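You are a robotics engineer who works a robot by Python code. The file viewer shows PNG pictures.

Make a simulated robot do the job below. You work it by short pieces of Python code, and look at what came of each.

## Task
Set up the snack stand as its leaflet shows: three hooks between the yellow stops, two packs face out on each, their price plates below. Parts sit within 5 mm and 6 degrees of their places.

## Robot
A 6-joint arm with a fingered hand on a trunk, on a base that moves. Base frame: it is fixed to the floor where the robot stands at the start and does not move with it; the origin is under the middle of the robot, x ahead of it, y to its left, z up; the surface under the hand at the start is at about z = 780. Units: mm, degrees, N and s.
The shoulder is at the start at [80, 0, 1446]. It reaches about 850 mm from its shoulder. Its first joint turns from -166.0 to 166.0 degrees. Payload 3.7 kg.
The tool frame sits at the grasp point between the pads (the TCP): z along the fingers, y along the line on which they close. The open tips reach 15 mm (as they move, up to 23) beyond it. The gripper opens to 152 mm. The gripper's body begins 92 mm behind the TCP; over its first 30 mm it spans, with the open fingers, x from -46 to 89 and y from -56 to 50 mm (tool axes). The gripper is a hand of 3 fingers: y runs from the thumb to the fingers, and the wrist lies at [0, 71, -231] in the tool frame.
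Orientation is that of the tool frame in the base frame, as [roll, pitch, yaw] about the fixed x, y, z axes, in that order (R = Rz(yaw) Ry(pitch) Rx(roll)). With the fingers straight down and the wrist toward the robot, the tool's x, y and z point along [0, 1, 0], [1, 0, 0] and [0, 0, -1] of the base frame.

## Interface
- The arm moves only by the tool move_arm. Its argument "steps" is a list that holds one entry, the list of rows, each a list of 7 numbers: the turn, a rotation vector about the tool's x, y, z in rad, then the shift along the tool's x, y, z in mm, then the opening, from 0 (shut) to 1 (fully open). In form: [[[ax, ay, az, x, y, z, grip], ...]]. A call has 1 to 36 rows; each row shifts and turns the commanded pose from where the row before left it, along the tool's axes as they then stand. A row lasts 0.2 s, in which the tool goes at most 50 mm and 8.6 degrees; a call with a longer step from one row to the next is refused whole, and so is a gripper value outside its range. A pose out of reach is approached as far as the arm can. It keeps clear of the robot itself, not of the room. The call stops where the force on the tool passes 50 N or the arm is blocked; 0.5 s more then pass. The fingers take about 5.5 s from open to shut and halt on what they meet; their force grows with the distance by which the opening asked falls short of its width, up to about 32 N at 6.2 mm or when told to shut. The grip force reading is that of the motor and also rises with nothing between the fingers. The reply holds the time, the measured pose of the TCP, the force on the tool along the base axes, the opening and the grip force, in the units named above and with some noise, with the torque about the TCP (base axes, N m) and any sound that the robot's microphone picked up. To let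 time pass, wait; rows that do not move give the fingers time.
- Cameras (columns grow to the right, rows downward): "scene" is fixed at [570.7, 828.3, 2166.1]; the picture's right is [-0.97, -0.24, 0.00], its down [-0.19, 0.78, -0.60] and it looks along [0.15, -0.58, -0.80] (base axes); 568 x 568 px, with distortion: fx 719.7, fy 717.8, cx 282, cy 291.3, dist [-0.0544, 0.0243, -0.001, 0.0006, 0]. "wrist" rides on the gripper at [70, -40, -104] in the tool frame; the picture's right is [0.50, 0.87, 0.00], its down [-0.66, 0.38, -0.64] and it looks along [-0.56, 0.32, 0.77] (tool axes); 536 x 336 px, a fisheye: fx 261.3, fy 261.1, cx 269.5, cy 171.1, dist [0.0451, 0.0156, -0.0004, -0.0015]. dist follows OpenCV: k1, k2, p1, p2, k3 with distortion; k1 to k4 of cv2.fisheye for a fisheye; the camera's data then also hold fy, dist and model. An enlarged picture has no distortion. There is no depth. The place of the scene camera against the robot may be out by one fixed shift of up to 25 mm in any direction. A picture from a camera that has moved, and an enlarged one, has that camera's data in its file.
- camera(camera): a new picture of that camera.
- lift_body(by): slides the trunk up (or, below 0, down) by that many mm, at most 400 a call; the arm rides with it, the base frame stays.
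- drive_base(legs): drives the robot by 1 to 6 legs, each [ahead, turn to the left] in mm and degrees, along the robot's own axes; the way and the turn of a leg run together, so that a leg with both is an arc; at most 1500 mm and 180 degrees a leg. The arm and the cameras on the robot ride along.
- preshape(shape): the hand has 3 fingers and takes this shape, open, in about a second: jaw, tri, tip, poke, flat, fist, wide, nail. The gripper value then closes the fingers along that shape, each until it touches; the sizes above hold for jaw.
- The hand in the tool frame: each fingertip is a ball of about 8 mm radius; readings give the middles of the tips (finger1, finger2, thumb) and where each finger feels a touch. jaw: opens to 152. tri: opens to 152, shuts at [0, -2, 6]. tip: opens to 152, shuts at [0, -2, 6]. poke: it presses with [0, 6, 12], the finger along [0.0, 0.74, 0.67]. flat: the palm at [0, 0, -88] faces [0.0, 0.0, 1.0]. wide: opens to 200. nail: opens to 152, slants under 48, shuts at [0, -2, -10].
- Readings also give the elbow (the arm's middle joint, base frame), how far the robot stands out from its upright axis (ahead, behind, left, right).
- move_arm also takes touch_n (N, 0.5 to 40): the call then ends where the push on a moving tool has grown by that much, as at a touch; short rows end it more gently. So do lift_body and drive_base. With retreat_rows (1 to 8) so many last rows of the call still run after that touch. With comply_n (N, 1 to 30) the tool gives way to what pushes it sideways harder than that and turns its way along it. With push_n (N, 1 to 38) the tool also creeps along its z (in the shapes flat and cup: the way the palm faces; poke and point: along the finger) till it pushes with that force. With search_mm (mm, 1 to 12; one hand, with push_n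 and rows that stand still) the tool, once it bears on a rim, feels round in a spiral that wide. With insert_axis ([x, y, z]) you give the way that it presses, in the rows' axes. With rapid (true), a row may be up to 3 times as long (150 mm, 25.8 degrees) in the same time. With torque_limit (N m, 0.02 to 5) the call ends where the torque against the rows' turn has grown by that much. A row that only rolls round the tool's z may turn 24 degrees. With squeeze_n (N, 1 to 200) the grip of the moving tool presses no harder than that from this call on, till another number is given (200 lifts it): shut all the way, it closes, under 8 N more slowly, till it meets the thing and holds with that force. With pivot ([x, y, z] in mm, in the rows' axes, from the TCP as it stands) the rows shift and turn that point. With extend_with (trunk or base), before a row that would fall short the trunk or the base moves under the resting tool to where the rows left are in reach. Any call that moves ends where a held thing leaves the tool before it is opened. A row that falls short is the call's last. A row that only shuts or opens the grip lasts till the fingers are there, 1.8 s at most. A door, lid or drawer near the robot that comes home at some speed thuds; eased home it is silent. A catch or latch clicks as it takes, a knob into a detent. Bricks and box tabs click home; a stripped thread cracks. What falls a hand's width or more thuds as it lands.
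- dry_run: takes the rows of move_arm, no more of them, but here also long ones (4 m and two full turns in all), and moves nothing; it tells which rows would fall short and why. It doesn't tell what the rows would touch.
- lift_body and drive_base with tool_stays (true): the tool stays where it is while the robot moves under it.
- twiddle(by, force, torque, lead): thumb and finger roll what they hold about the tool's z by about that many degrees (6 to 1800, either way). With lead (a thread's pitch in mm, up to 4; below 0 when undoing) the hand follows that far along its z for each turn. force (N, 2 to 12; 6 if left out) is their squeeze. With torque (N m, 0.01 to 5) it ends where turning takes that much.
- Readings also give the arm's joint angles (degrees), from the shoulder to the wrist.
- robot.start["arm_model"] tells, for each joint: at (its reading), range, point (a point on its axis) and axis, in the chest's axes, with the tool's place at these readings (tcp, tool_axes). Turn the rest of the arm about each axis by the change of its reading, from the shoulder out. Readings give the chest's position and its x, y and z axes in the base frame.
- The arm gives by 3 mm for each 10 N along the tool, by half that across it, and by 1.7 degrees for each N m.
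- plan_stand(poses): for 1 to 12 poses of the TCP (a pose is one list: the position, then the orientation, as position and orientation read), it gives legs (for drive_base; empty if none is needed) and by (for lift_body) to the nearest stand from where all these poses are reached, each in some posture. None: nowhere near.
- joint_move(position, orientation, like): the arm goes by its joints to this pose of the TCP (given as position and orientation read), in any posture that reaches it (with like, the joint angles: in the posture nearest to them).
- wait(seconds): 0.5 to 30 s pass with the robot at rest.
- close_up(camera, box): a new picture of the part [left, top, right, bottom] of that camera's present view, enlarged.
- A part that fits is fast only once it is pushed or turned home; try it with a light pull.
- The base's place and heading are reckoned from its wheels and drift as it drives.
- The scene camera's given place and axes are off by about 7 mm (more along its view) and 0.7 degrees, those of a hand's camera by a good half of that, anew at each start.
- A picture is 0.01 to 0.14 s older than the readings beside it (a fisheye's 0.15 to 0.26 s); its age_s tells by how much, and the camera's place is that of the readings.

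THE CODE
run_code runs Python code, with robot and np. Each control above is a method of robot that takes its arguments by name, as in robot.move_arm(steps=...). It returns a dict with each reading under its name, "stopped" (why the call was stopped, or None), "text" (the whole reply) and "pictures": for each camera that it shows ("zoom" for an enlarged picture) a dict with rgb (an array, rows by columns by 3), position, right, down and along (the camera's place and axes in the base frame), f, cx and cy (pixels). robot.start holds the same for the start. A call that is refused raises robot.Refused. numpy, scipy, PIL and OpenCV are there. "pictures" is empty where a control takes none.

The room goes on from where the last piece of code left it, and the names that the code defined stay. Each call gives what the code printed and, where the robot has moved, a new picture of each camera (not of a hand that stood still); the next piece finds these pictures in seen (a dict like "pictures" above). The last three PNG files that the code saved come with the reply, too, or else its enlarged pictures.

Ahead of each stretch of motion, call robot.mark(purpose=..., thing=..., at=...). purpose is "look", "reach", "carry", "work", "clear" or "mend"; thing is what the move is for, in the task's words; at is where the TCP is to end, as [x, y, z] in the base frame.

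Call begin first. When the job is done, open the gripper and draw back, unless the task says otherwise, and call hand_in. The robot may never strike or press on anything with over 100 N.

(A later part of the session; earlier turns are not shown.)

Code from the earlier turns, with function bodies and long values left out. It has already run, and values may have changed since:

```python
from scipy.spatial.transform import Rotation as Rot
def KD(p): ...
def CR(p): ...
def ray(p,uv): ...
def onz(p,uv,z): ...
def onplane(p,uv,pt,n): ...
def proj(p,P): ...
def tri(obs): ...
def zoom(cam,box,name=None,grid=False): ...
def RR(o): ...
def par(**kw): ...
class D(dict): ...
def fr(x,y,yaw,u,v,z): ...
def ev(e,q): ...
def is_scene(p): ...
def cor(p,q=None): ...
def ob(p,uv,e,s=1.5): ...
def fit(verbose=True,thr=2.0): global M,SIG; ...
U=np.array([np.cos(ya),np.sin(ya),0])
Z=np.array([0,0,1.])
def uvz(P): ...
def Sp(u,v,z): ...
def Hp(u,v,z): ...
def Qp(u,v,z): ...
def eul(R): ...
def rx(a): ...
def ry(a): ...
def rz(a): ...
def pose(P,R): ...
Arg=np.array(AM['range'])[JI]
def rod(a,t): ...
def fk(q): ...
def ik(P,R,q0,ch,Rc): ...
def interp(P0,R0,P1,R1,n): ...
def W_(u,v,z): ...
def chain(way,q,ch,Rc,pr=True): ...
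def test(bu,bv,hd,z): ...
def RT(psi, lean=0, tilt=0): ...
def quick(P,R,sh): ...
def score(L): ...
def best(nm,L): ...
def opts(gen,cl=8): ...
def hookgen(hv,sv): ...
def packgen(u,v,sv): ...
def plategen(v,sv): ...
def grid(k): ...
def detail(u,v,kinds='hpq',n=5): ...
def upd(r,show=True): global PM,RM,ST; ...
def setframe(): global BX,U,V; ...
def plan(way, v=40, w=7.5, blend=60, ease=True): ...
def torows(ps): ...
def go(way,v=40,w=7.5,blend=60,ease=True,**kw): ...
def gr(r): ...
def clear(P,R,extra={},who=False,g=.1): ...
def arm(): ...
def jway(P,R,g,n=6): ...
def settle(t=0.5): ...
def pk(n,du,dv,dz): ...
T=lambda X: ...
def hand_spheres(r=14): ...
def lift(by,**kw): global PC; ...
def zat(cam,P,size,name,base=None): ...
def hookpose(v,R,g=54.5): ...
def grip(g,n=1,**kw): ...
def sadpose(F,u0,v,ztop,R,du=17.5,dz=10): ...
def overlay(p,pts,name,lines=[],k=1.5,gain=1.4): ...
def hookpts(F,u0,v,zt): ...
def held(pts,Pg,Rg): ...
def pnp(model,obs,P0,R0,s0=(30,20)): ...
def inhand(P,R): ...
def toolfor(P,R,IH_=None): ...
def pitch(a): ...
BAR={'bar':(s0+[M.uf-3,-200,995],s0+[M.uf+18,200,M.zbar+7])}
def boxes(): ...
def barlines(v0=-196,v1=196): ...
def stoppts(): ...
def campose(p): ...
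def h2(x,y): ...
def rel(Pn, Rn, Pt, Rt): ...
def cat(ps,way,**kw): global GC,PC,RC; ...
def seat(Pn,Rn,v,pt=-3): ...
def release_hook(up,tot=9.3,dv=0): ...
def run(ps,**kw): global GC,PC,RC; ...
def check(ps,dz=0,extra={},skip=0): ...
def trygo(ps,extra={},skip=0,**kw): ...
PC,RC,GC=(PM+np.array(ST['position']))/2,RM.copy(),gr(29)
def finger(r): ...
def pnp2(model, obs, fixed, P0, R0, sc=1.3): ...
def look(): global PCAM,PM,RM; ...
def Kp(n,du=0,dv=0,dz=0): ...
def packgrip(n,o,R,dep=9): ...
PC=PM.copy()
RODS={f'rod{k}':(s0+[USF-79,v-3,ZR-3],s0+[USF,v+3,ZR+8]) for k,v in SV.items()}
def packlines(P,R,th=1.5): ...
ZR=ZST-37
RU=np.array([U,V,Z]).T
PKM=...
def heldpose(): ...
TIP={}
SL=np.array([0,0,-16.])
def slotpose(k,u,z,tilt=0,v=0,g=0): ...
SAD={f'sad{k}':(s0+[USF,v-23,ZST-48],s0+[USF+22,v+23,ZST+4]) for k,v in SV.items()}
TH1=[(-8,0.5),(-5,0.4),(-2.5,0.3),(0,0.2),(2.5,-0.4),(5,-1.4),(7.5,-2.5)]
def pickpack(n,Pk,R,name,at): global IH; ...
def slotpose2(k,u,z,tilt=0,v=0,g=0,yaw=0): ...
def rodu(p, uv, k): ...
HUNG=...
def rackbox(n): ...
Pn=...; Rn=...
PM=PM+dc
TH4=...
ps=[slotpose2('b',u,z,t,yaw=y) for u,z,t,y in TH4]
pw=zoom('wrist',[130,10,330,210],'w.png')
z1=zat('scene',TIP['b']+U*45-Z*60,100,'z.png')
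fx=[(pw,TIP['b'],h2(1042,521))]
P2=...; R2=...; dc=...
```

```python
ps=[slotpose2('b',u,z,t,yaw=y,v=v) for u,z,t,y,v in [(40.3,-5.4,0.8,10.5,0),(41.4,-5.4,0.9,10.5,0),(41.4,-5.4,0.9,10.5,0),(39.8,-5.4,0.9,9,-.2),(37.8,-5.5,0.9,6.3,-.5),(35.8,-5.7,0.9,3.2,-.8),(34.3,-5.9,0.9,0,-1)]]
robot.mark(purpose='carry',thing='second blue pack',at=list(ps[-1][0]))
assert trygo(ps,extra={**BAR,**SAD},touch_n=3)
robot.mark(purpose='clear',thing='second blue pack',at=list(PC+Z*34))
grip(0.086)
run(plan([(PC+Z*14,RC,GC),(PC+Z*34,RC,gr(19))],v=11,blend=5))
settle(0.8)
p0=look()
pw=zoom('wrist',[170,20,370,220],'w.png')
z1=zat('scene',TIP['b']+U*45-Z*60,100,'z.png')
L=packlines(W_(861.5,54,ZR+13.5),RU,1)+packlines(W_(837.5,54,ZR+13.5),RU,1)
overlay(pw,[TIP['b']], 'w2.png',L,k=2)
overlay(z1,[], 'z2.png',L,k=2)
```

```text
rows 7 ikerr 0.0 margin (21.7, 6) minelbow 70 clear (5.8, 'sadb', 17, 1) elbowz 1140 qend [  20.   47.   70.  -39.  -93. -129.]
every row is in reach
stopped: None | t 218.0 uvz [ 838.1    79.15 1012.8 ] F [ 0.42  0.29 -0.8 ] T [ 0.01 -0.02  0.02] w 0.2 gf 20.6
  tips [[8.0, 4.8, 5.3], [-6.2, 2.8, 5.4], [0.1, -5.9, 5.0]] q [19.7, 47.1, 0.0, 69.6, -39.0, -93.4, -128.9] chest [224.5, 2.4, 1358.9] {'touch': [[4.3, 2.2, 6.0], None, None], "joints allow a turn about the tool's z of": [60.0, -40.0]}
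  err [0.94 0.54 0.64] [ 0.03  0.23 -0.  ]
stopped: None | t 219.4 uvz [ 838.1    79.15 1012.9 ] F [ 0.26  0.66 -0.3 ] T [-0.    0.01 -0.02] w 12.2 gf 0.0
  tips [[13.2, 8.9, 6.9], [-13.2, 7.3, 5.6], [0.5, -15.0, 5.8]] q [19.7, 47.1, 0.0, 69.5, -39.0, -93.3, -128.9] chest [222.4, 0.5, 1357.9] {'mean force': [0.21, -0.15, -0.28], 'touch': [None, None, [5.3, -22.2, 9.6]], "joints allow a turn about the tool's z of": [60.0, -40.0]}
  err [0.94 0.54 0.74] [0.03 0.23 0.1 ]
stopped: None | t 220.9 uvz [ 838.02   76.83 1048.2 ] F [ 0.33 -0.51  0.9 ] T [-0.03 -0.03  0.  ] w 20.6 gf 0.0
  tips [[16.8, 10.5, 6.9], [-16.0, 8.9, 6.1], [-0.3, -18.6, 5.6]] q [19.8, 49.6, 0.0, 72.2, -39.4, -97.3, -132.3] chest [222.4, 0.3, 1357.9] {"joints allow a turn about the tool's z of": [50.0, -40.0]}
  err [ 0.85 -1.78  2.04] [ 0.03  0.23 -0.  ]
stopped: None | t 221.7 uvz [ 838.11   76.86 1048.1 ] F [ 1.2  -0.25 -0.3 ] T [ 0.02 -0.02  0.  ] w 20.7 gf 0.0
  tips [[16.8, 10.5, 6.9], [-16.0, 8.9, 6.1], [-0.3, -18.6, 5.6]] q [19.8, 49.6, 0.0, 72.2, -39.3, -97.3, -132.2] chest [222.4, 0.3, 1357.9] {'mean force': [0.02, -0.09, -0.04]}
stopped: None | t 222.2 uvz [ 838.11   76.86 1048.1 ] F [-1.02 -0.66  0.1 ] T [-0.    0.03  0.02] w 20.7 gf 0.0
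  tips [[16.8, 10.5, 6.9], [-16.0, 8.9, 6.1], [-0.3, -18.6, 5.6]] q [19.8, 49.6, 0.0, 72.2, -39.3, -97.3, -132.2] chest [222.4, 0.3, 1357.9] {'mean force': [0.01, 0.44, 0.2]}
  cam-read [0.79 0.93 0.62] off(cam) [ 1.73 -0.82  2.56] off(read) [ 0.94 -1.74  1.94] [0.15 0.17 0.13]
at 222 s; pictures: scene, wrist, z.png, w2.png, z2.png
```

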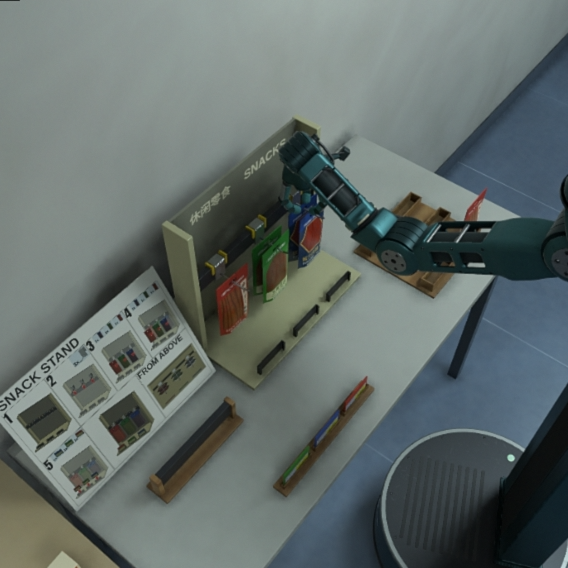

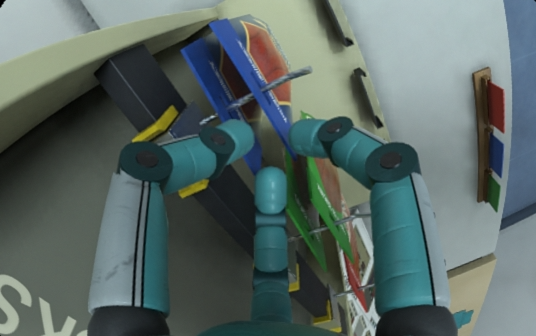

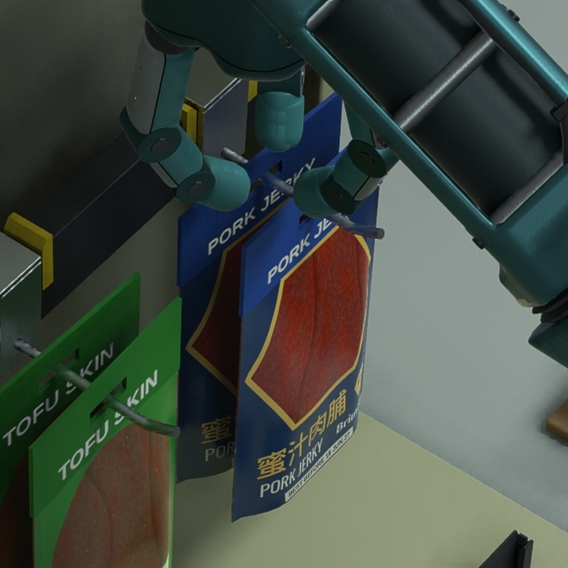

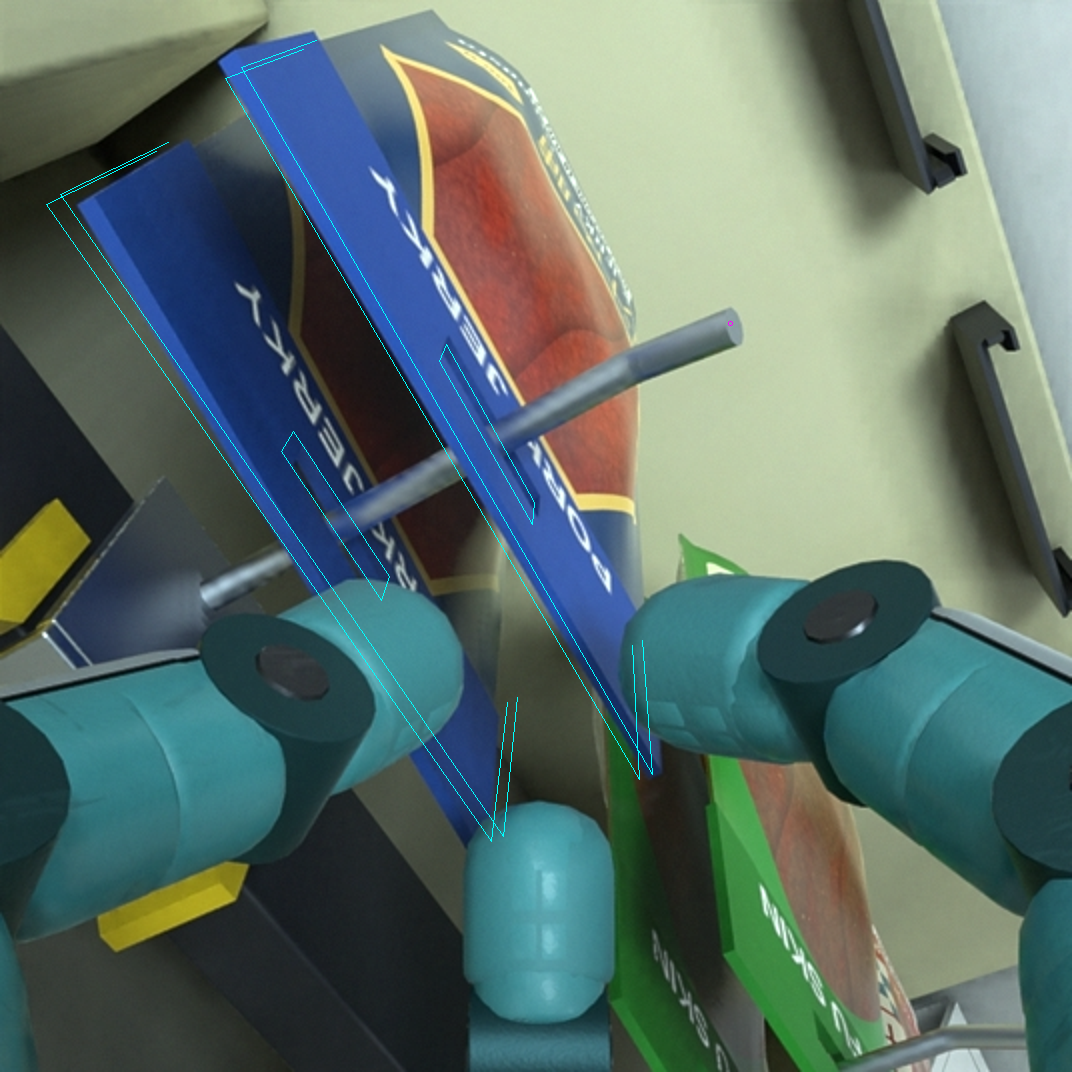

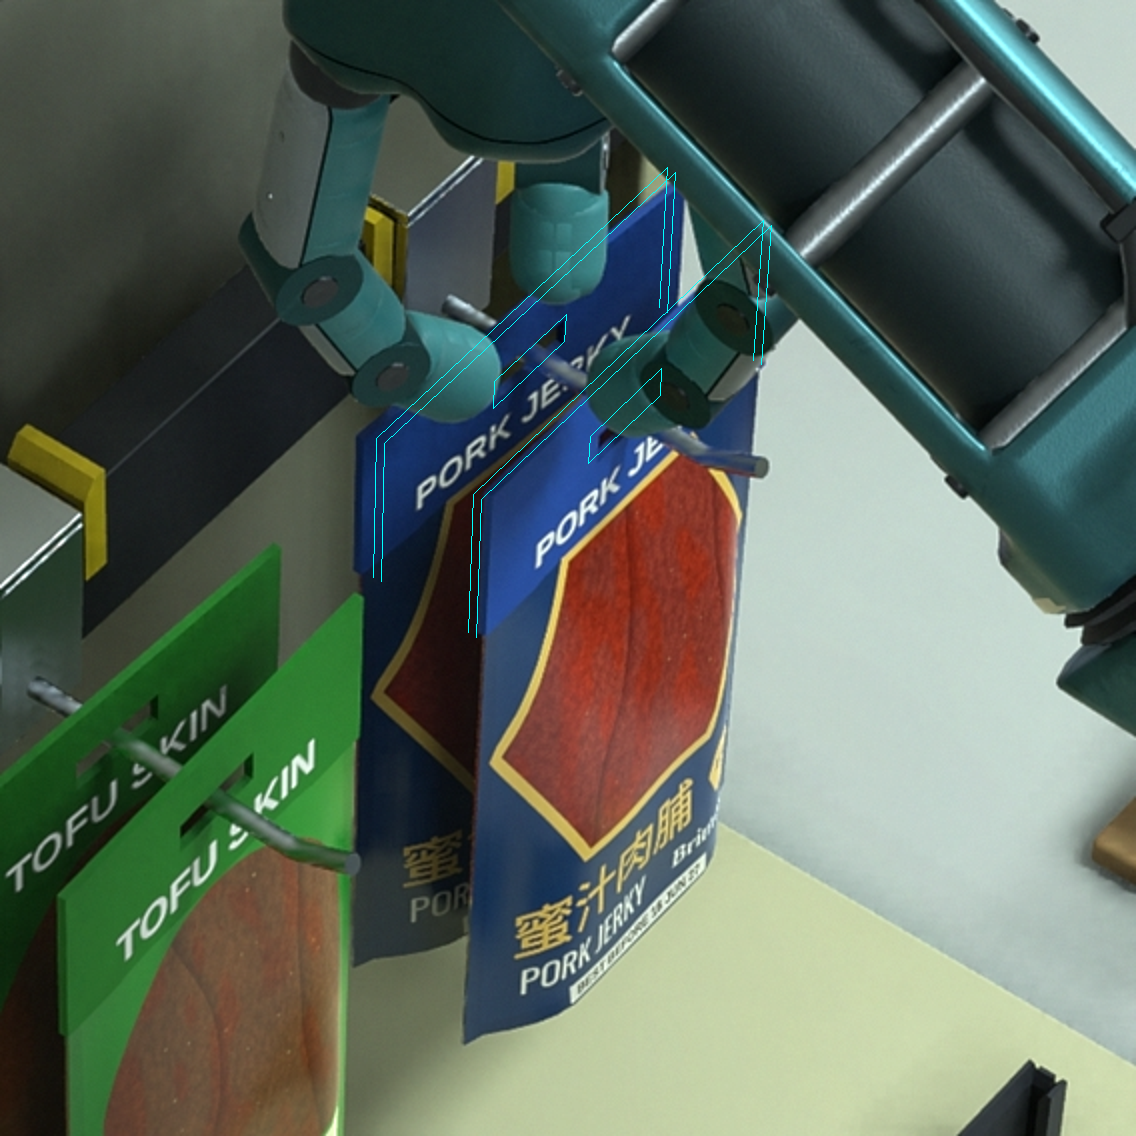

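```python
fx=[(pw,TIP['b'],h2(735,327))]
Pb,Rb,dc=pnp2(PKM,[(pw,'TRb',h2(79,205)),(pw,'TRf',h2(95,196)),(pw,'HR',h2(189,141)),(z1,'TLb',h2(357,434)),(z1,'HL',h2(362,576)),(z1,'BL',h2(355,966)),(z1,'sTR',h2(564,320))],fx,W_(861,54,ZR+13.5),RU)
P2,R2,dc=pnp2(PKM,[(pw,'TRb',h2(218,60)),(pw,'HR',h2(314,31)),(pw,'TLb',h2(648,777)),(pw,'TLf',h2(661,772)),(z1,'TLf',h2(491,496)),(z1,'HL',h2(484,636)),(z1,'BL',h2(465,1044))],fx,W_(837,54,ZR+13.5),RU)
print([rodu(pw,x,'b') for x in [h2(203,598),h2(328,528),h2(488,440)]])
c=cor(pw)
for x in [h2(79,205),h2(465,846),h2(218,60),h2(648,777)]: print(uvz(onplane(c,x,Z*(ZR+14),Z)))
overlay(pw,[TIP['b']], 'w2.png',packlines(Pb-dc,Rb,1),k=2)
overlay(z1,[], 'z2.png',packlines(Pb,Rb,1),k=2)
```

```text
pnp2 [ 861.75   55.38 1014.31] rot [-0.77 -0.9  -4.23] camshift [ 0.3  -0.44 -0.47] res [ 0.1 -0.3 -0.2 -0.2  0.2  0.5 -0.1  0.8 -0.3 -0.1  0.2  0.   0.1 -0.9 -0.2  0. ]
pnp2 [ 836.78   52.43 1013.95] rot [1.2  0.07 0.87] camshift [ 0.4  -0.05 -1.64] res [ 0.   0.   0.3  0.4 -0.3  0.1 -0.2 -0.2  0.4 -0.1  0.3  0.1  0.1 -0.4  0.  -0.4]
[(883.6, 0.5), (861.9, 0.1), (836.6, 0.1)]
[ 859.26    7.89 1014.75]
[ 866.13  100.49 1014.75]
[ 838.06    4.51 1014.75]
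[ 837.06  101.64 1014.75]
at 222 s; pictures: w2.png, z2.png
```

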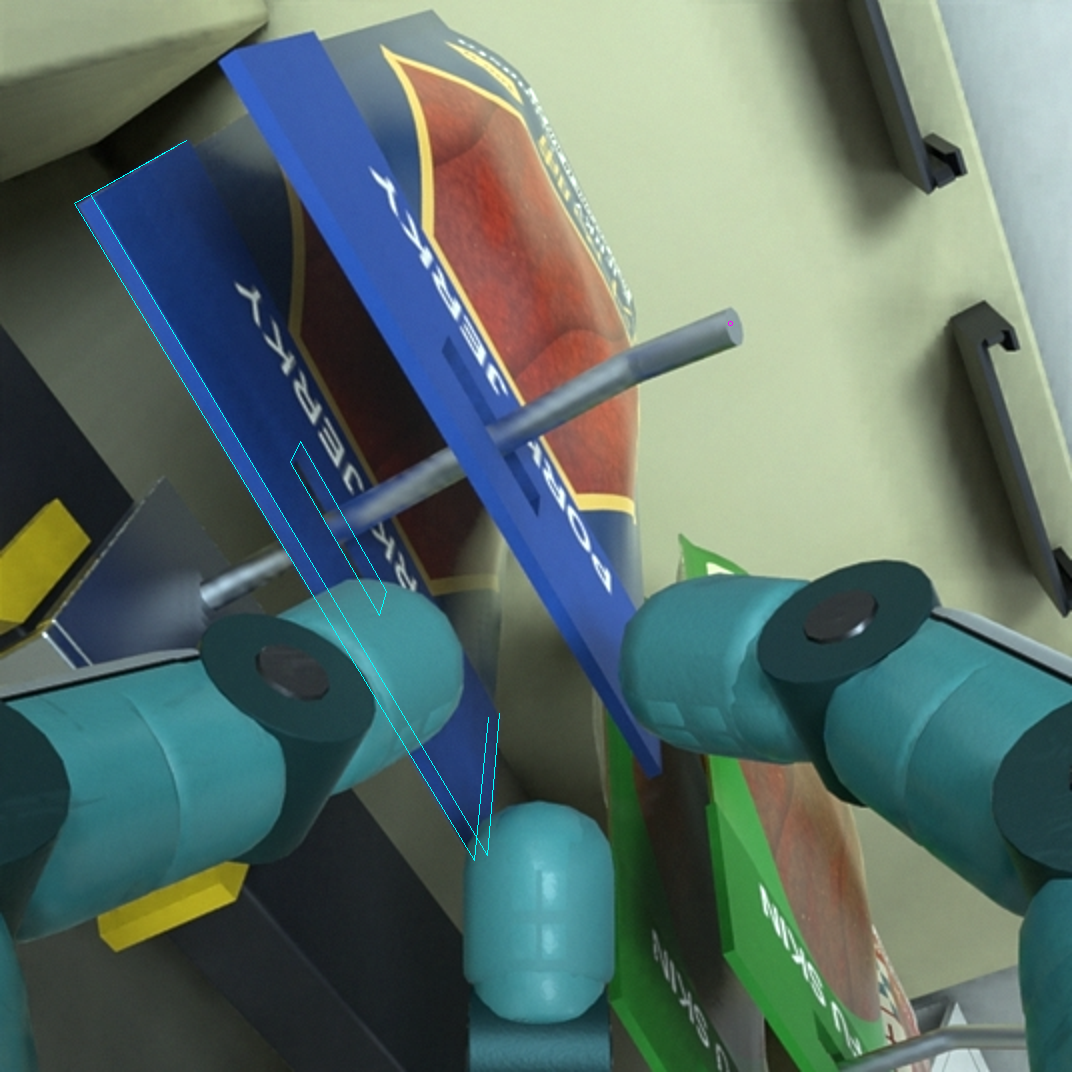

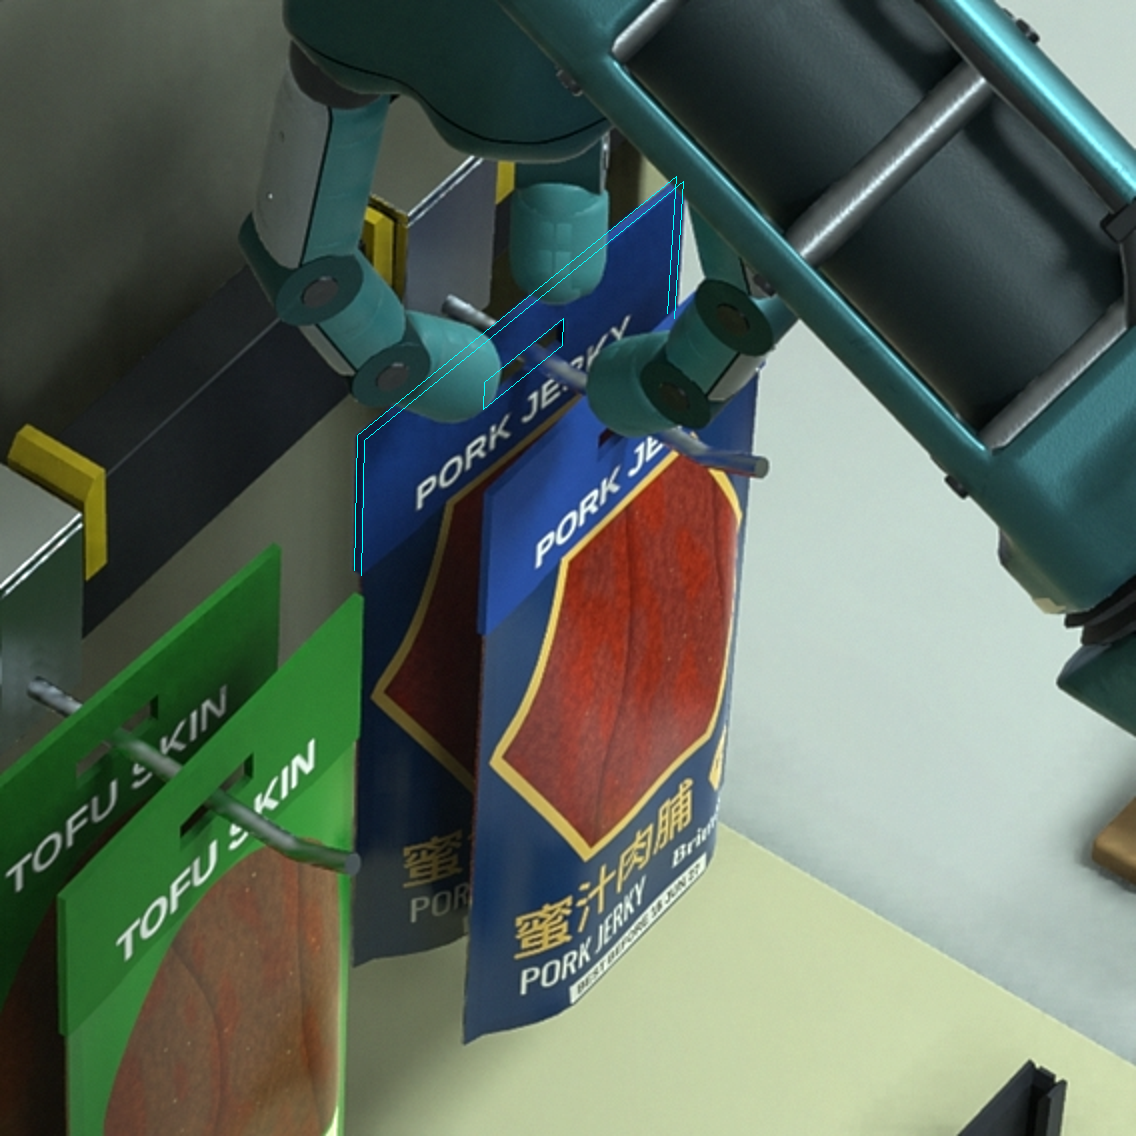

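```python
HUNG['hb'][0][0]=822
EX={**BAR,**SAD,**RODS,**HUNG,'r2':rackbox('r2')}
print(Arg)
for psi,lean in [(120,0),(117,0),(115,0),(117,-3),(120,-6)]:
    R_=RT(psi,lean);Pk=packgrip('r2',-24.5,R_,8)
    ps=plan([(W_(780,20,1056),RT(122),None),(W_(630,-230,1020),RT(psi,lean),gr(21)),(Pk+32*Z,R_,gr(21)),(Pk,R_,None),(Pk+48*Z,R_,None)],v=42,blend=[60,90,1,1])
    print(psi,lean,end=' ');check(ps,extra={**BAR,**SAD,**RODS,**HUNG})
# at the red hook
for psi,u in [(120,793),(110,838),(120,838)]:
    ps=plan([(W_(780,100,1070),RT(130),None),(W_(u,290,1016),RT(psi,-4.5),0)],v=42);check(ps[-1:],extra={**BAR,**SAD})
```

```text
[[-164.  164.]
 [ -66.  124.]
 [   2.  147.]
 [-164.  164.]
 [-115.   55.]
 [-172.  172.]]
120 0 rows 15 ikerr 0.0 margin (-2.1, 14) minelbow 76 clear (16.0, 'hb', 7, 0) elbowz 1082 qend [  76.   34.   95.   -5.  -89. -174.]
117 0 rows 15 ikerr 0.0 margin (0.6, 14) minelbow 76 clear (16.0, 'hb', 7, 0) elbowz 1082 qend [  76.   34.   94.   -7.  -89. -171.]
115 0 rows 15 ikerr 0.0 margin (2.4, 14) minelbow 76 clear (16.0, 'hb', 7, 0) elbowz 1083 qend [  75.   34.   94.   -8.  -89. -170.]
117 -3 rows 15 ikerr 0.0 margin (0.8, 14) minelbow 76 clear (16.0, 'hb', 7, 0) elbowz 1089 qend [  77.   36.   92.   -5.  -90. -171.]
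120 -6 rows 15 ikerr 0.0 margin (-1.6, 13) minelbow 76 clear (16.0, 'hb', 7, 0) elbowz 1095 qend [  78.   37.   89.   -1.  -91. -174.]
rows 1 ikerr 0.0 margin (7.5, 0) minelbow 70 clear (55.2, 'sadr', 10, 0) elbowz 1157 qend [  -0.   48.   70.  -38. -108. -111.]
rows 1 ikerr 0.0 margin (14.2, 0) minelbow 42 clear (9.1, 'sadr', 10, 0) elbowz 1225 qend [   1.   61.   42.  -37. -101.  -95.]
rows 1 ikerr 0.0 margin (17.0, 0) minelbow 50 clear (11.9, 'bar', 17, 0) elbowz 1204 qend [   2.   58.   50.  -36.  -98. -105.]
at 222 s; pictures: none, as the robot has not moved
```

```python
RR=RT(116,0);Pk=packgrip('r2',-24.5,RR,8);print(uvz(Pk))
ps=plan([(W_(780,20,1056),RT(121),None),(W_(625,-235,1018),RT(115),gr(21)),(Pk+33*Z,RR,gr(21))],v=42,blend=[60,90])
print(robot.dry_run(steps=[torows(ps+[(Pk,RR,gr(21)),(Pk+48*Z,RR,0)])])['text'].split('\n')[0])
robot.mark(purpose='reach',thing='second red pack',at=list(Pk))
assert trygo(ps,extra=EX)
p0=look()
pw=zoom('wrist',[170,30,400,260],'w.png')
overlay(pw,[], 'w2.png',packlines(Kp('r2'),RU,1),k=2)
```

```text
[ 584.08 -295.24  950.37]
every row is in reach
rows 14 ikerr 0.0 margin (1.8, 13) minelbow 76 clear (15.9, 'hb', 7, 0) elbowz 1090 qend [  75.   33.   93.   -8.  -86. -170.]
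every row is in reach
Traceback (most recent call last):
  File "code119", line 5, in <module>
    assert trygo(ps,extra=EX)
           ~~~~~^^^^^^^^^^^^^
  File "code64", line 20, in trygo
    if ok and 'would fall short' not in t: return not run(ps,**kw)['bad']
                                                      ~~~^^^^^^^^^
  File "code64", line 3, in run
    r=upd(robot.move_arm(steps=[torows(ps)],**kw))
  File "code17", line 5, in upd
    ST=r;PM=np.array(r['position']);RM=RR(r['orientation']);LOG.append(r)
                                       ~~^^^^^^^^^^^^^^^^^^
TypeError: 'numpy.ndarray' object is not callable
at 225 s; pictures: scene, wrist
```

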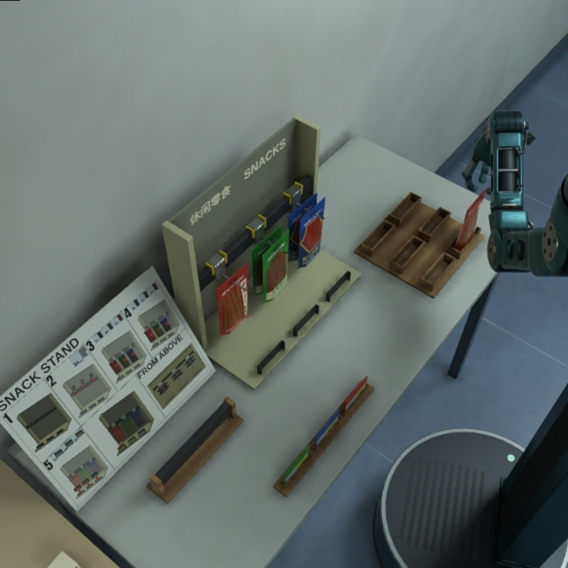

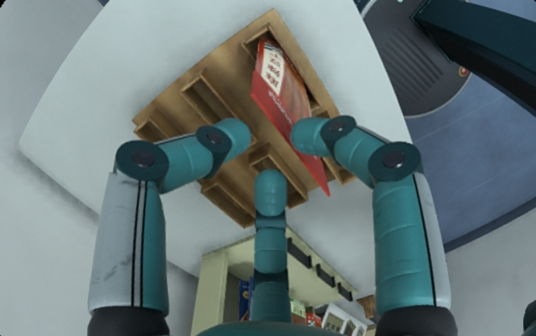

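```python
Rr2=RR.copy()
def RR(o): return Rot.from_euler('xyz',o,degrees=True).as_matrix()
print(ST['stopped'],'out of reach' in ST['text'])
PC,RC,GC=ps[-1][0].copy(),ps[-1][1].copy(),ps[-1][2]
p0=look()
pw=zoom('wrist',[170,30,400,260],'w.png')
overlay(pw,[], 'w2.png',packlines(Kp('r2'),RU,1),k=2)
```

```text
None False
stopped: None | t 226.0 uvz [ 585.09 -293.4   983.1 ] F [ 0.21 -0.24  0.6 ] T [0.03 0.01 0.  ] w 24.1 gf 0.1
  tips [[17.8, 11.3, 6.8], [-17.5, 9.1, 5.5], [-0.4, -20.8, 6.0]] q [75.5, 32.8, 0.0, 92.4, -7.8, -86.2, -170.1] chest [222.3, 0.1, 1357.9] {'mean force': [-0.11, 0.15, -0.03]}
  cam-read [ 0.56 -0.92  0.65] off(cam) [1.56 0.92 0.38] off(read) [ 1.    1.84 -0.27] [ 0.29  0.12 -0.14]
at 226 s; pictures: scene, wrist, w.png, w2.png
```

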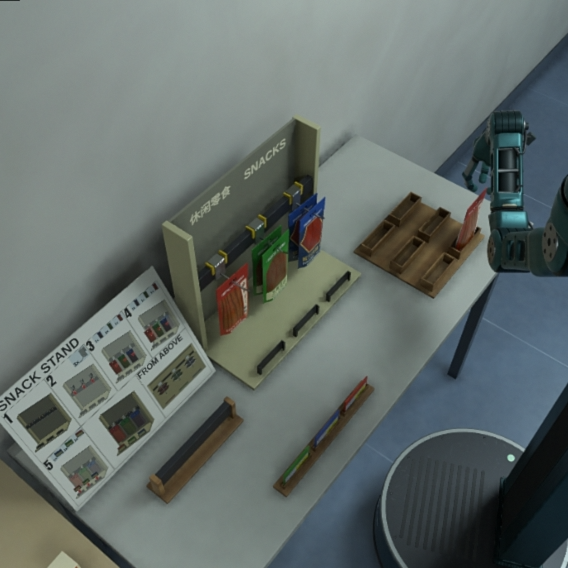

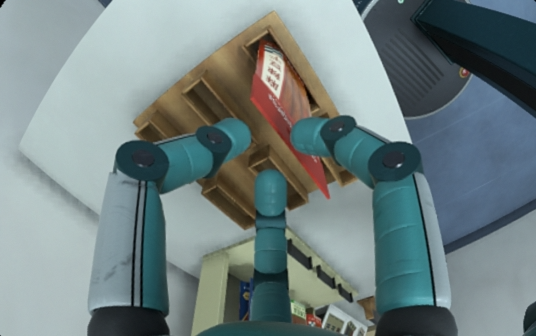

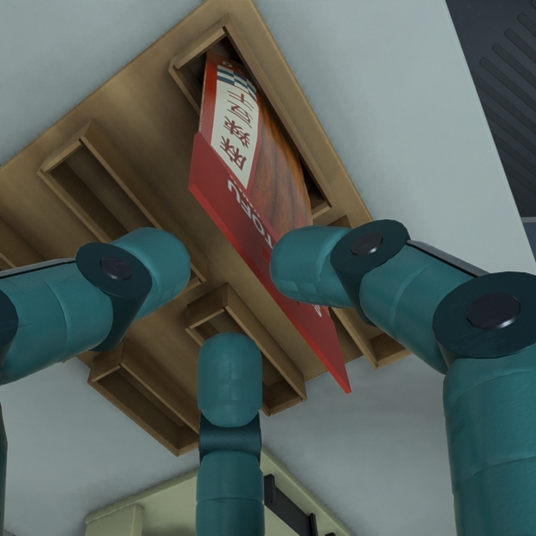

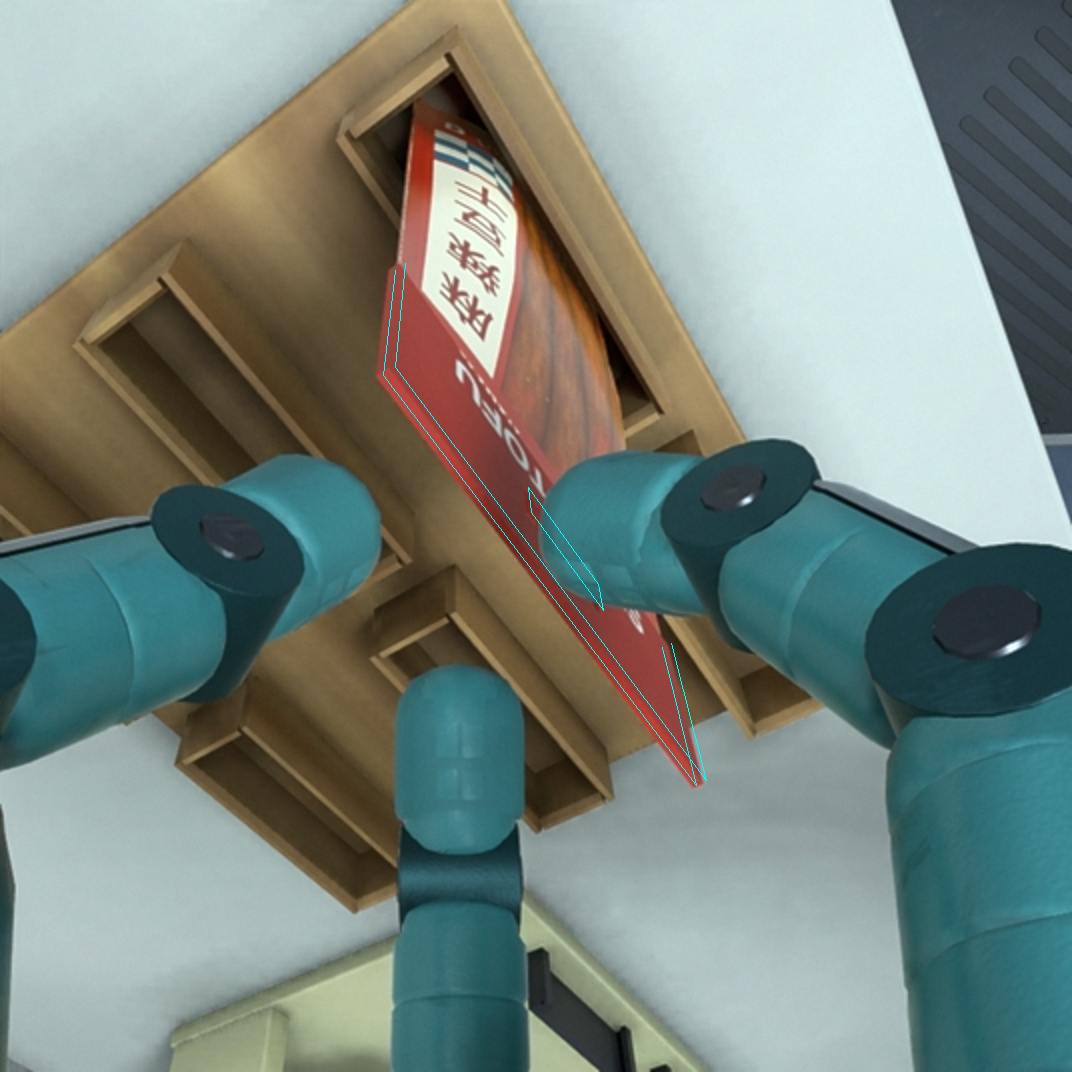

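```python
Pk=packgrip('r2',-24.5,Rr2,8)-U*1.3
pickpack('r2',Pk,Rr2,'second red pack',W_(839,290,1014))
p0=look()
pw=zoom('wrist',[190,30,440,280],'w.png')
Pn,Rn=heldpose()
overlay(pw,[Pn+Rn@np.array(v,float) for v in PKM.values()], 'w2.png',[],k=2)
z1=zat('scene',Pn-Z*80,90,'z.png')
overlay(z1,[Pn+Rn@np.array(v,float) for v in PKM.values()], 'z2.png',[],k=2)
```

```text
stopped: None | t 227.4 uvz [ 580.06 -296.65  953.  ] F [-0.19  0.68 -0.3 ] T [ 0.01  0.   -0.03] w 24.1 gf 0.1
  tips [[17.8, 11.3, 6.8], [-17.5, 9.1, 5.5], [-0.4, -20.8, 6.0]] q [76.1, 30.5, 0.0, 89.4, -7.5, -80.9, -169.8] chest [222.3, 0.2, 1357.9] {"joints allow a turn about the tool's z of": [90.0, 0.0]}
  err [-1.44 -0.03  2.69] [ 0.27  0.13 -0.19]
stopped: None | t 229.1 uvz [ 580.04 -296.34  952.5 ] F [0.22 0.75 0.  ] T [-0.    0.01  0.  ] w 0.2 gf 20.8
  tips [[8.1, 5.5, 6.1], [-4.8, 3.3, 4.7], [0.5, -6.8, 4.5]] q [76.0, 30.5, 0.0, 89.4, -7.6, -80.9, -169.8] chest [222.3, 0.2, 1357.9] {'mean force': [0.11, -0.16, 0.33], 'touch': [[3.6, 2.1, 6.6], None, None], "joints allow a turn about the tool's z of": [90.0, 0.0]}
  err [-1.46  0.29  2.19] [ 0.23  0.22 -0.09]
stopped: None | t 230.8 uvz [ 581.93 -295.42 1000.6 ] F [-0.71  0.13 -0.5 ] T [0.01 0.01 0.05] w 0.4 gf 21.2
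  tips [[8.1, 5.5, 6.1], [-4.8, 3.3, 4.7], [0.5, -6.8, 4.5]] q [75.9, 34.2, 0.0, 94.3, -7.5, -89.3, -170.8] chest [222.3, 0.1, 1357.9] {'touch': [[3.6, 1.9, 6.3], None, None], "joints allow a turn about the tool's z of": [80.0, 0.0]}
  err [0.43 1.21 2.29] [ 0.18  0.09 -0.19]
stopped: None | t 231.3 uvz [ 581.95 -295.73 1000.2 ] F [ 0.08 -0.95 -0.8 ] T [-0.    0.01  0.03] w 0.4 gf 20.8
  tips [[8.1, 5.5, 6.1], [-4.8, 3.3, 4.7], [0.5, -6.8, 4.5]] q [76.0, 34.3, 0.0, 94.1, -7.5, -89.2, -170.8] chest [222.3, 0.1, 1357.9] {'mean force': [-0.31, -0.02, -1.03], 'touch': [[3.8, 2.2, 6.1], None, None]}
  cam-read [0.29 0.78 0.19] off(cam) [0.74 1.67 2.08] off(read) [0.45 0.89 1.89] [ 0.33  0.12 -0.13]
at 231 s; pictures: scene, wrist, w2.png, z.png, z2.png
```

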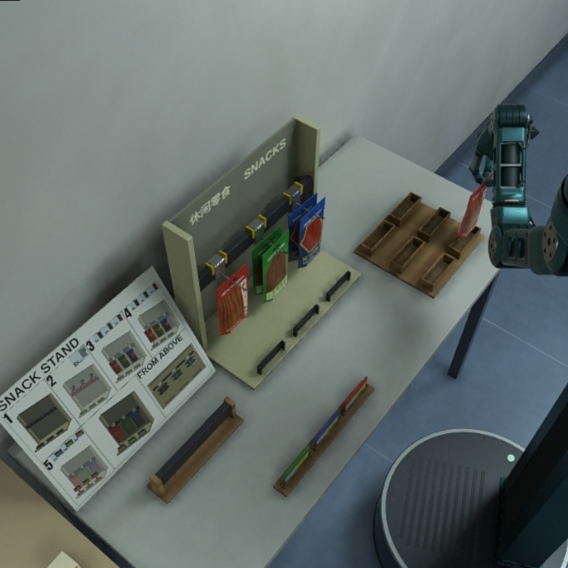

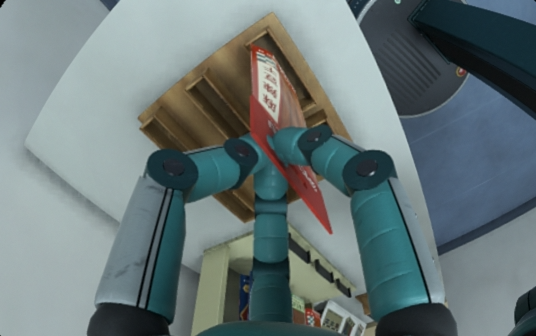

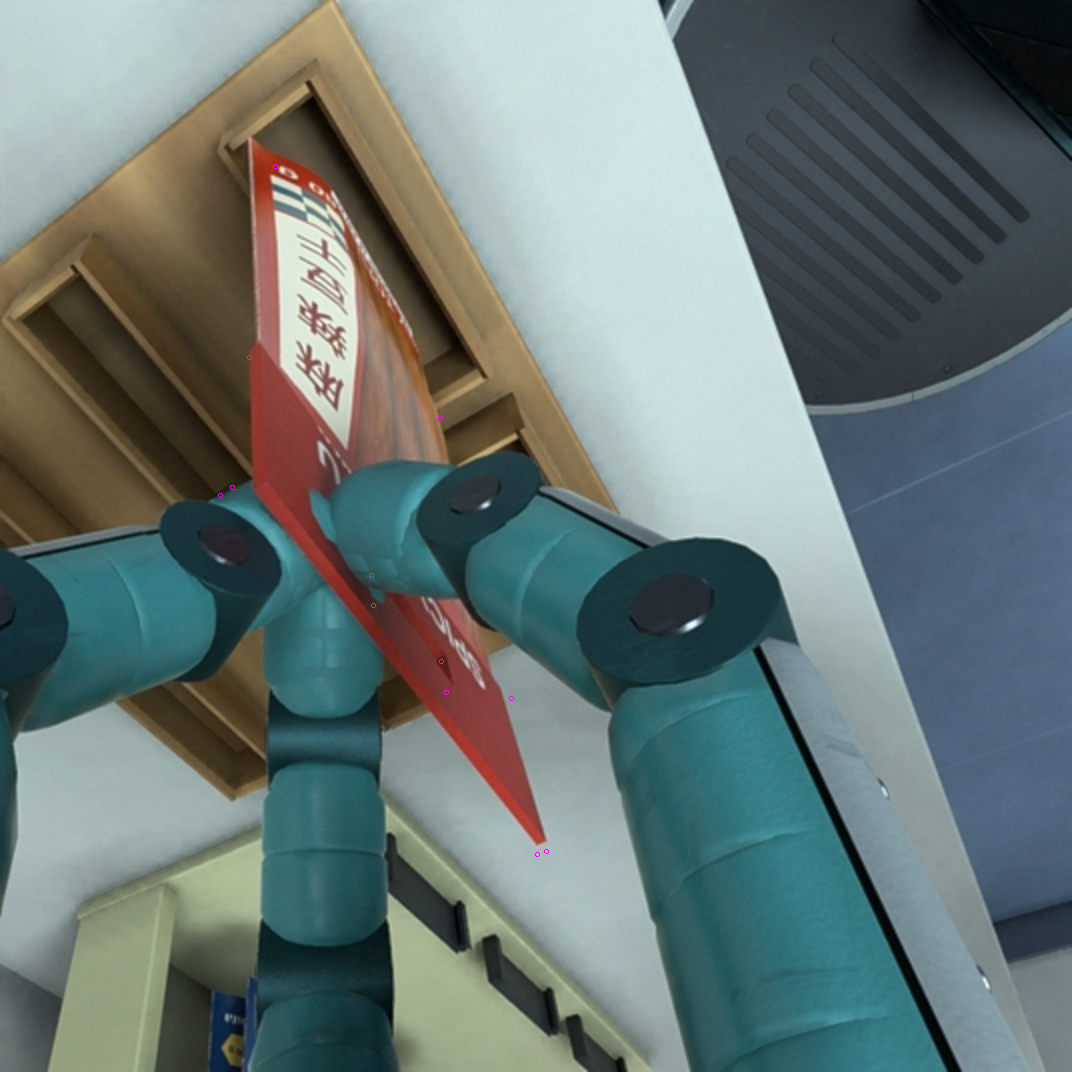

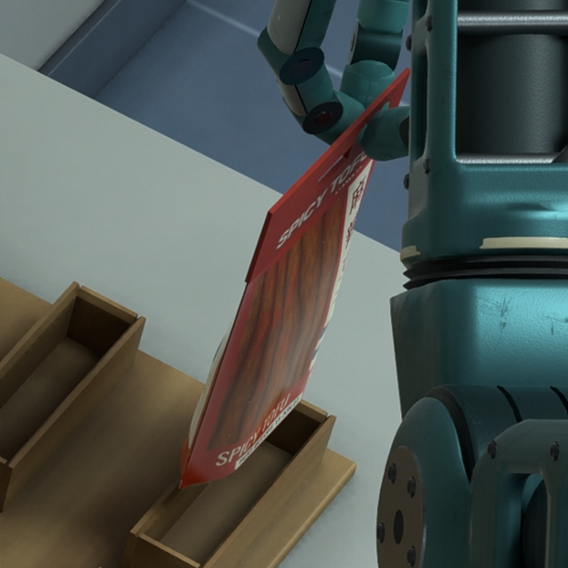

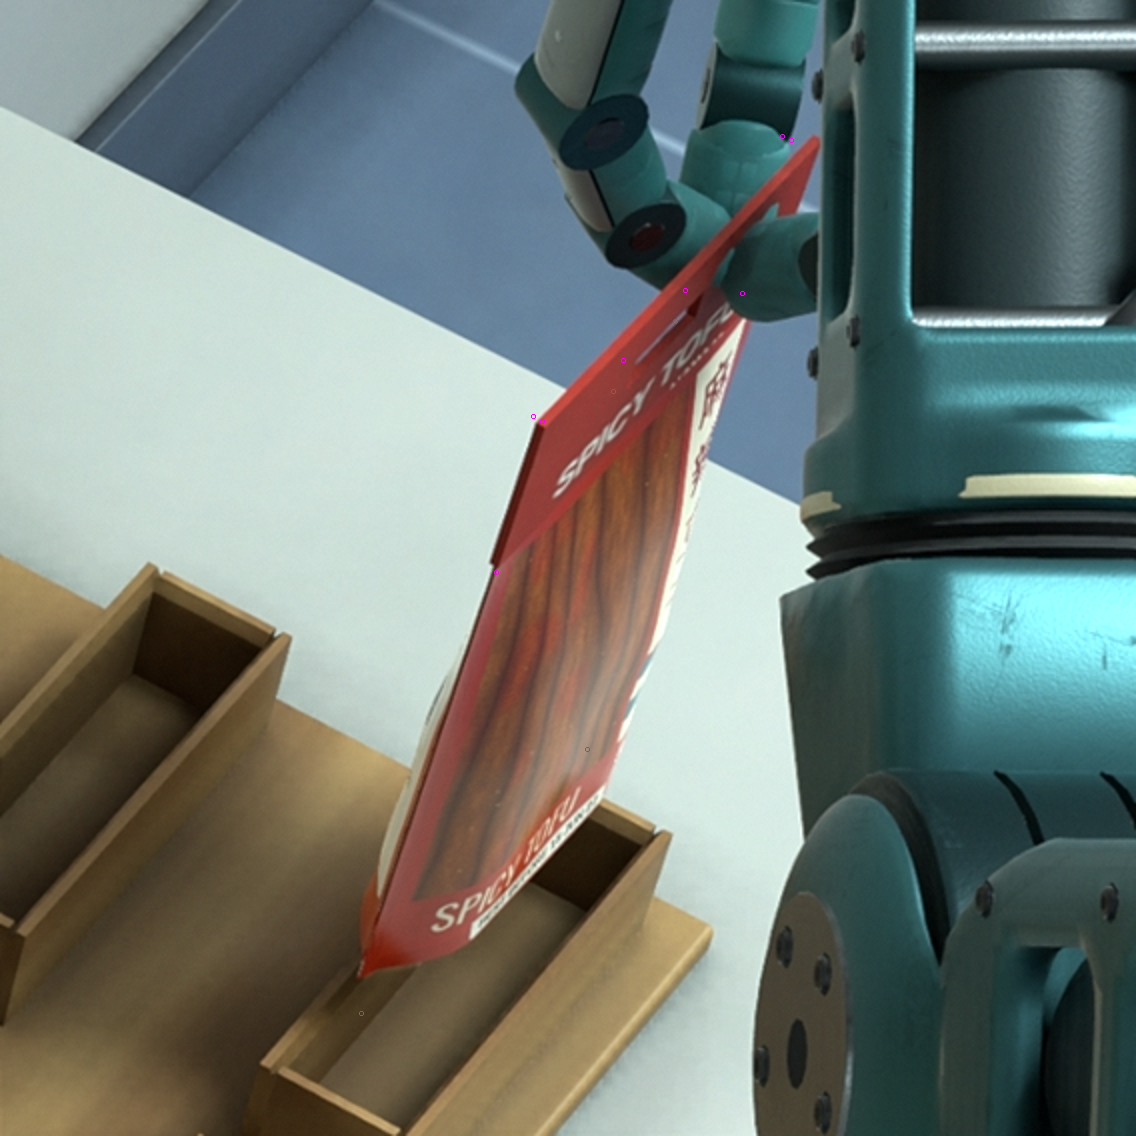

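```python
Pn,Rn=pnp(PKM,[(pw,'TRb',h2(254,490)),(pw,'TRf',h2(267,482)),(pw,'HR',h2(261,343)),(pw,'TLb',h2(537,844)),(pw,'TLf',h2(546,841)),(pw,'BR',h2(250,138),2),(z1,'TLb',h2(537,423)),(z1,'HL',h2(498,569)),(z1,'TRb',h2(813,135)),(z1,'BL',h2(359,979),2)],Pn,Rn)
IH=inhand(Pn,Rn)
Pt,Rt=toolfor(TIP['r']-U*14+Z*16.5,RU);print(uvz(Pt))
EX={**BAR,**SAD,**RODS,**HUNG}
for y in (0,8,14,20):
    Ry=rod(Z,np.radians(y))@Rt
    ps=plan([(W_(700,-190,1020),RC,0),(W_(755,20,1022),Ry,0),(W_(760,uvz(Pt)[1]-90,uvz(Pt)[2]),Ry,0),(W_(764,uvz(Pt)[1],uvz(Pt)[2]),rod(Z,np.radians(y/4))@Rt,0),(Pt,Rt,0)],v=32,blend=[90,90,40,25])
    print(y,end=' ');check(ps,extra=EX)
    cs=np.array([[uvz(P+R@(IH[0]+IH[1]@np.array(m))) for m in [(1,48,0),(1,-48,0),(0,48,-168),(0,-48,-168)]] for P,R,g in ps])
    print('   max u',cs[:,:,0].max(1).round(0),'minz',cs[:,:,2].min(1).round(0)[:6])
```

```text
pnp [ 580.58 -269.32 1001.23] rot(u,v,z) [-3.15 -2.32 -2.97] res [-0.3 -0.4 -0.1 -0.1 -0.4 -0.3  0.3  0.5  0.7  0.2  0.4  0.4 -1.   0.3 -0.2  0.3  0.3 -0.1  0.6 -0.9] sig [0.14 0.13 0.19 0.19 0.19 0.15]
[ 792.58  289.23 1018.5 ]
0 rows 23 ikerr 0.0 margin (1.2, 19) minelbow 65 clear (5.7, 'rodr', 8, 22) elbowz 1094 qend [  -0.   51.   65.  -38. -109. -110.]
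   max u [597. 612. 636. 659. 679. 696. 710. 720. 728. 734. 740. 745. 749. 753. 755. 756. 757. 758. 759. 760. 764. 780. 791.] minz [830. 833. 837. 841. 845. 848.]
8 rows 23 ikerr 0.0 margin (2.2, 0) minelbow 65 clear (5.7, 'rodr', 8, 22) elbowz 1094 qend [  -0.   51.   65.  -38. -109. -110.]
   max u [597. 612. 636. 659. 679. 695. 708. 718. 726. 734. 741. 747. 752. 756. 758. 759. 760. 761. 762. 762. 765. 780. 791.] minz [830. 833. 837. 841. 845. 848.]
14 rows 23 ikerr 0.0 margin (2.2, 0) minelbow 65 clear (5.7, 'rodr', 8, 22) elbowz 1094 qend [  -0.   51.   65.  -38. -109. -110.]
   max u [597. 612. 636. 659. 678. 694. 707. 719. 728. 736. 743. 749. 754. 758. 760. 761. 762. 763. 763. 764. 765. 781. 791.] minz [830. 833. 837. 841. 845. 848.]
20 rows 23 ikerr 0.0 margin (2.2, 0) minelbow 65 clear (5.7, 'rodr', 8, 22) elbowz 1094 qend [  -0.   51.   65.  -38. -109. -110.]
   max u [597. 612. 636. 659. 678. 694. 708. 720. 729. 737. 745. 751. 756. 760. 763. 764. 765. 765. 765. 765. 766. 781. 791.] minz [830. 833. 837. 841. 845. 848.]
at 231 s; pictures: none, as the robot has not moved
```

```python
y=7;Ry=rod(Z,np.radians(y))@Rt
ps=plan([(W_(700,-190,1020),RC,0),(W_(755,20,1022),Ry,0),(W_(760,uvz(Pt)[1]-90,uvz(Pt)[2]),Ry,0),(W_(764,uvz(Pt)[1],uvz(Pt)[2]),rod(Z,np.radians(y/4))@Rt,0),(Pt,Rt,0)],v=32,blend=[90,90,40,25])
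assert trygo(ps,extra=EX)
p0=look()
pw=zoom('wrist',[150,30,400,280],'w.png')
Pn,Rn=heldpose()
overlay(pw,[TIP['r']], 'w2.png',[],k=2)
z1=zat('scene',Pn-Z*65+U*20,100,'z.png')
overlay(z1,[Pn+Rn@np.array(v,float) for v in PKM.values()]+[TIP['r']], 'z2.png',[],k=2)
print(uvz(Pn))
```

```text
rows 23 ikerr 0.0 margin (2.2, 0) minelbow 65 clear (5.7, 'rodr', 8, 22) elbowz 1094 qend [  -0.   51.   65.  -38. -109. -110.]
every row is in reach
stopped: None | t 236.3 uvz [ 794.48  289.02 1021.2 ] F [ 0.08 -0.18  0.  ] T [-0.04 -0.02 -0.02] w 0.4 gf 20.8
  tips [[8.1, 5.5, 6.1], [-4.8, 3.3, 4.7], [-0.2, -6.6, 5.0]] q [0.2, 51.4, 0.0, 64.7, -37.5, -108.8, -110.6] chest [222.6, 0.1, 1357.9] {'touch': [[4.0, 2.3, 6.0], None, None], "joints allow a turn about the tool's z of": [10.0, -70.0]}
  err [ 1.91 -0.2   2.7 ] [ 0.32  0.66 -0.06]
stopped: None | t 236.8 uvz [ 794.47  288.8  1020.7 ] F [-1.05  0.42 -0.3 ] T [-0.02  0.01 -0.01] w 0.4 gf 21.4
  tips [[8.1, 5.5, 6.1], [-4.8, 3.3, 4.7], [-0.2, -6.6, 5.0]] q [0.1, 51.3, 0.0, 64.7, -37.4, -108.7, -110.5] chest [222.7, 0.2, 1357.9] {'mean force': [-0.09, 0.39, -0.78], 'touch': [[3.8, 2.9, 6.6], None, None]}
  cam-read [ 0.53 -0.57 -0.23] off(cam) [ 2.42 -0.99  1.97] off(read) [ 1.89 -0.43  2.2 ] [ 0.37  0.55 -0.05]
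[ 792.13  313.64 1023.  ]
at 237 s; pictures: scene, wrist, w2.png, z.png, z2.png
```

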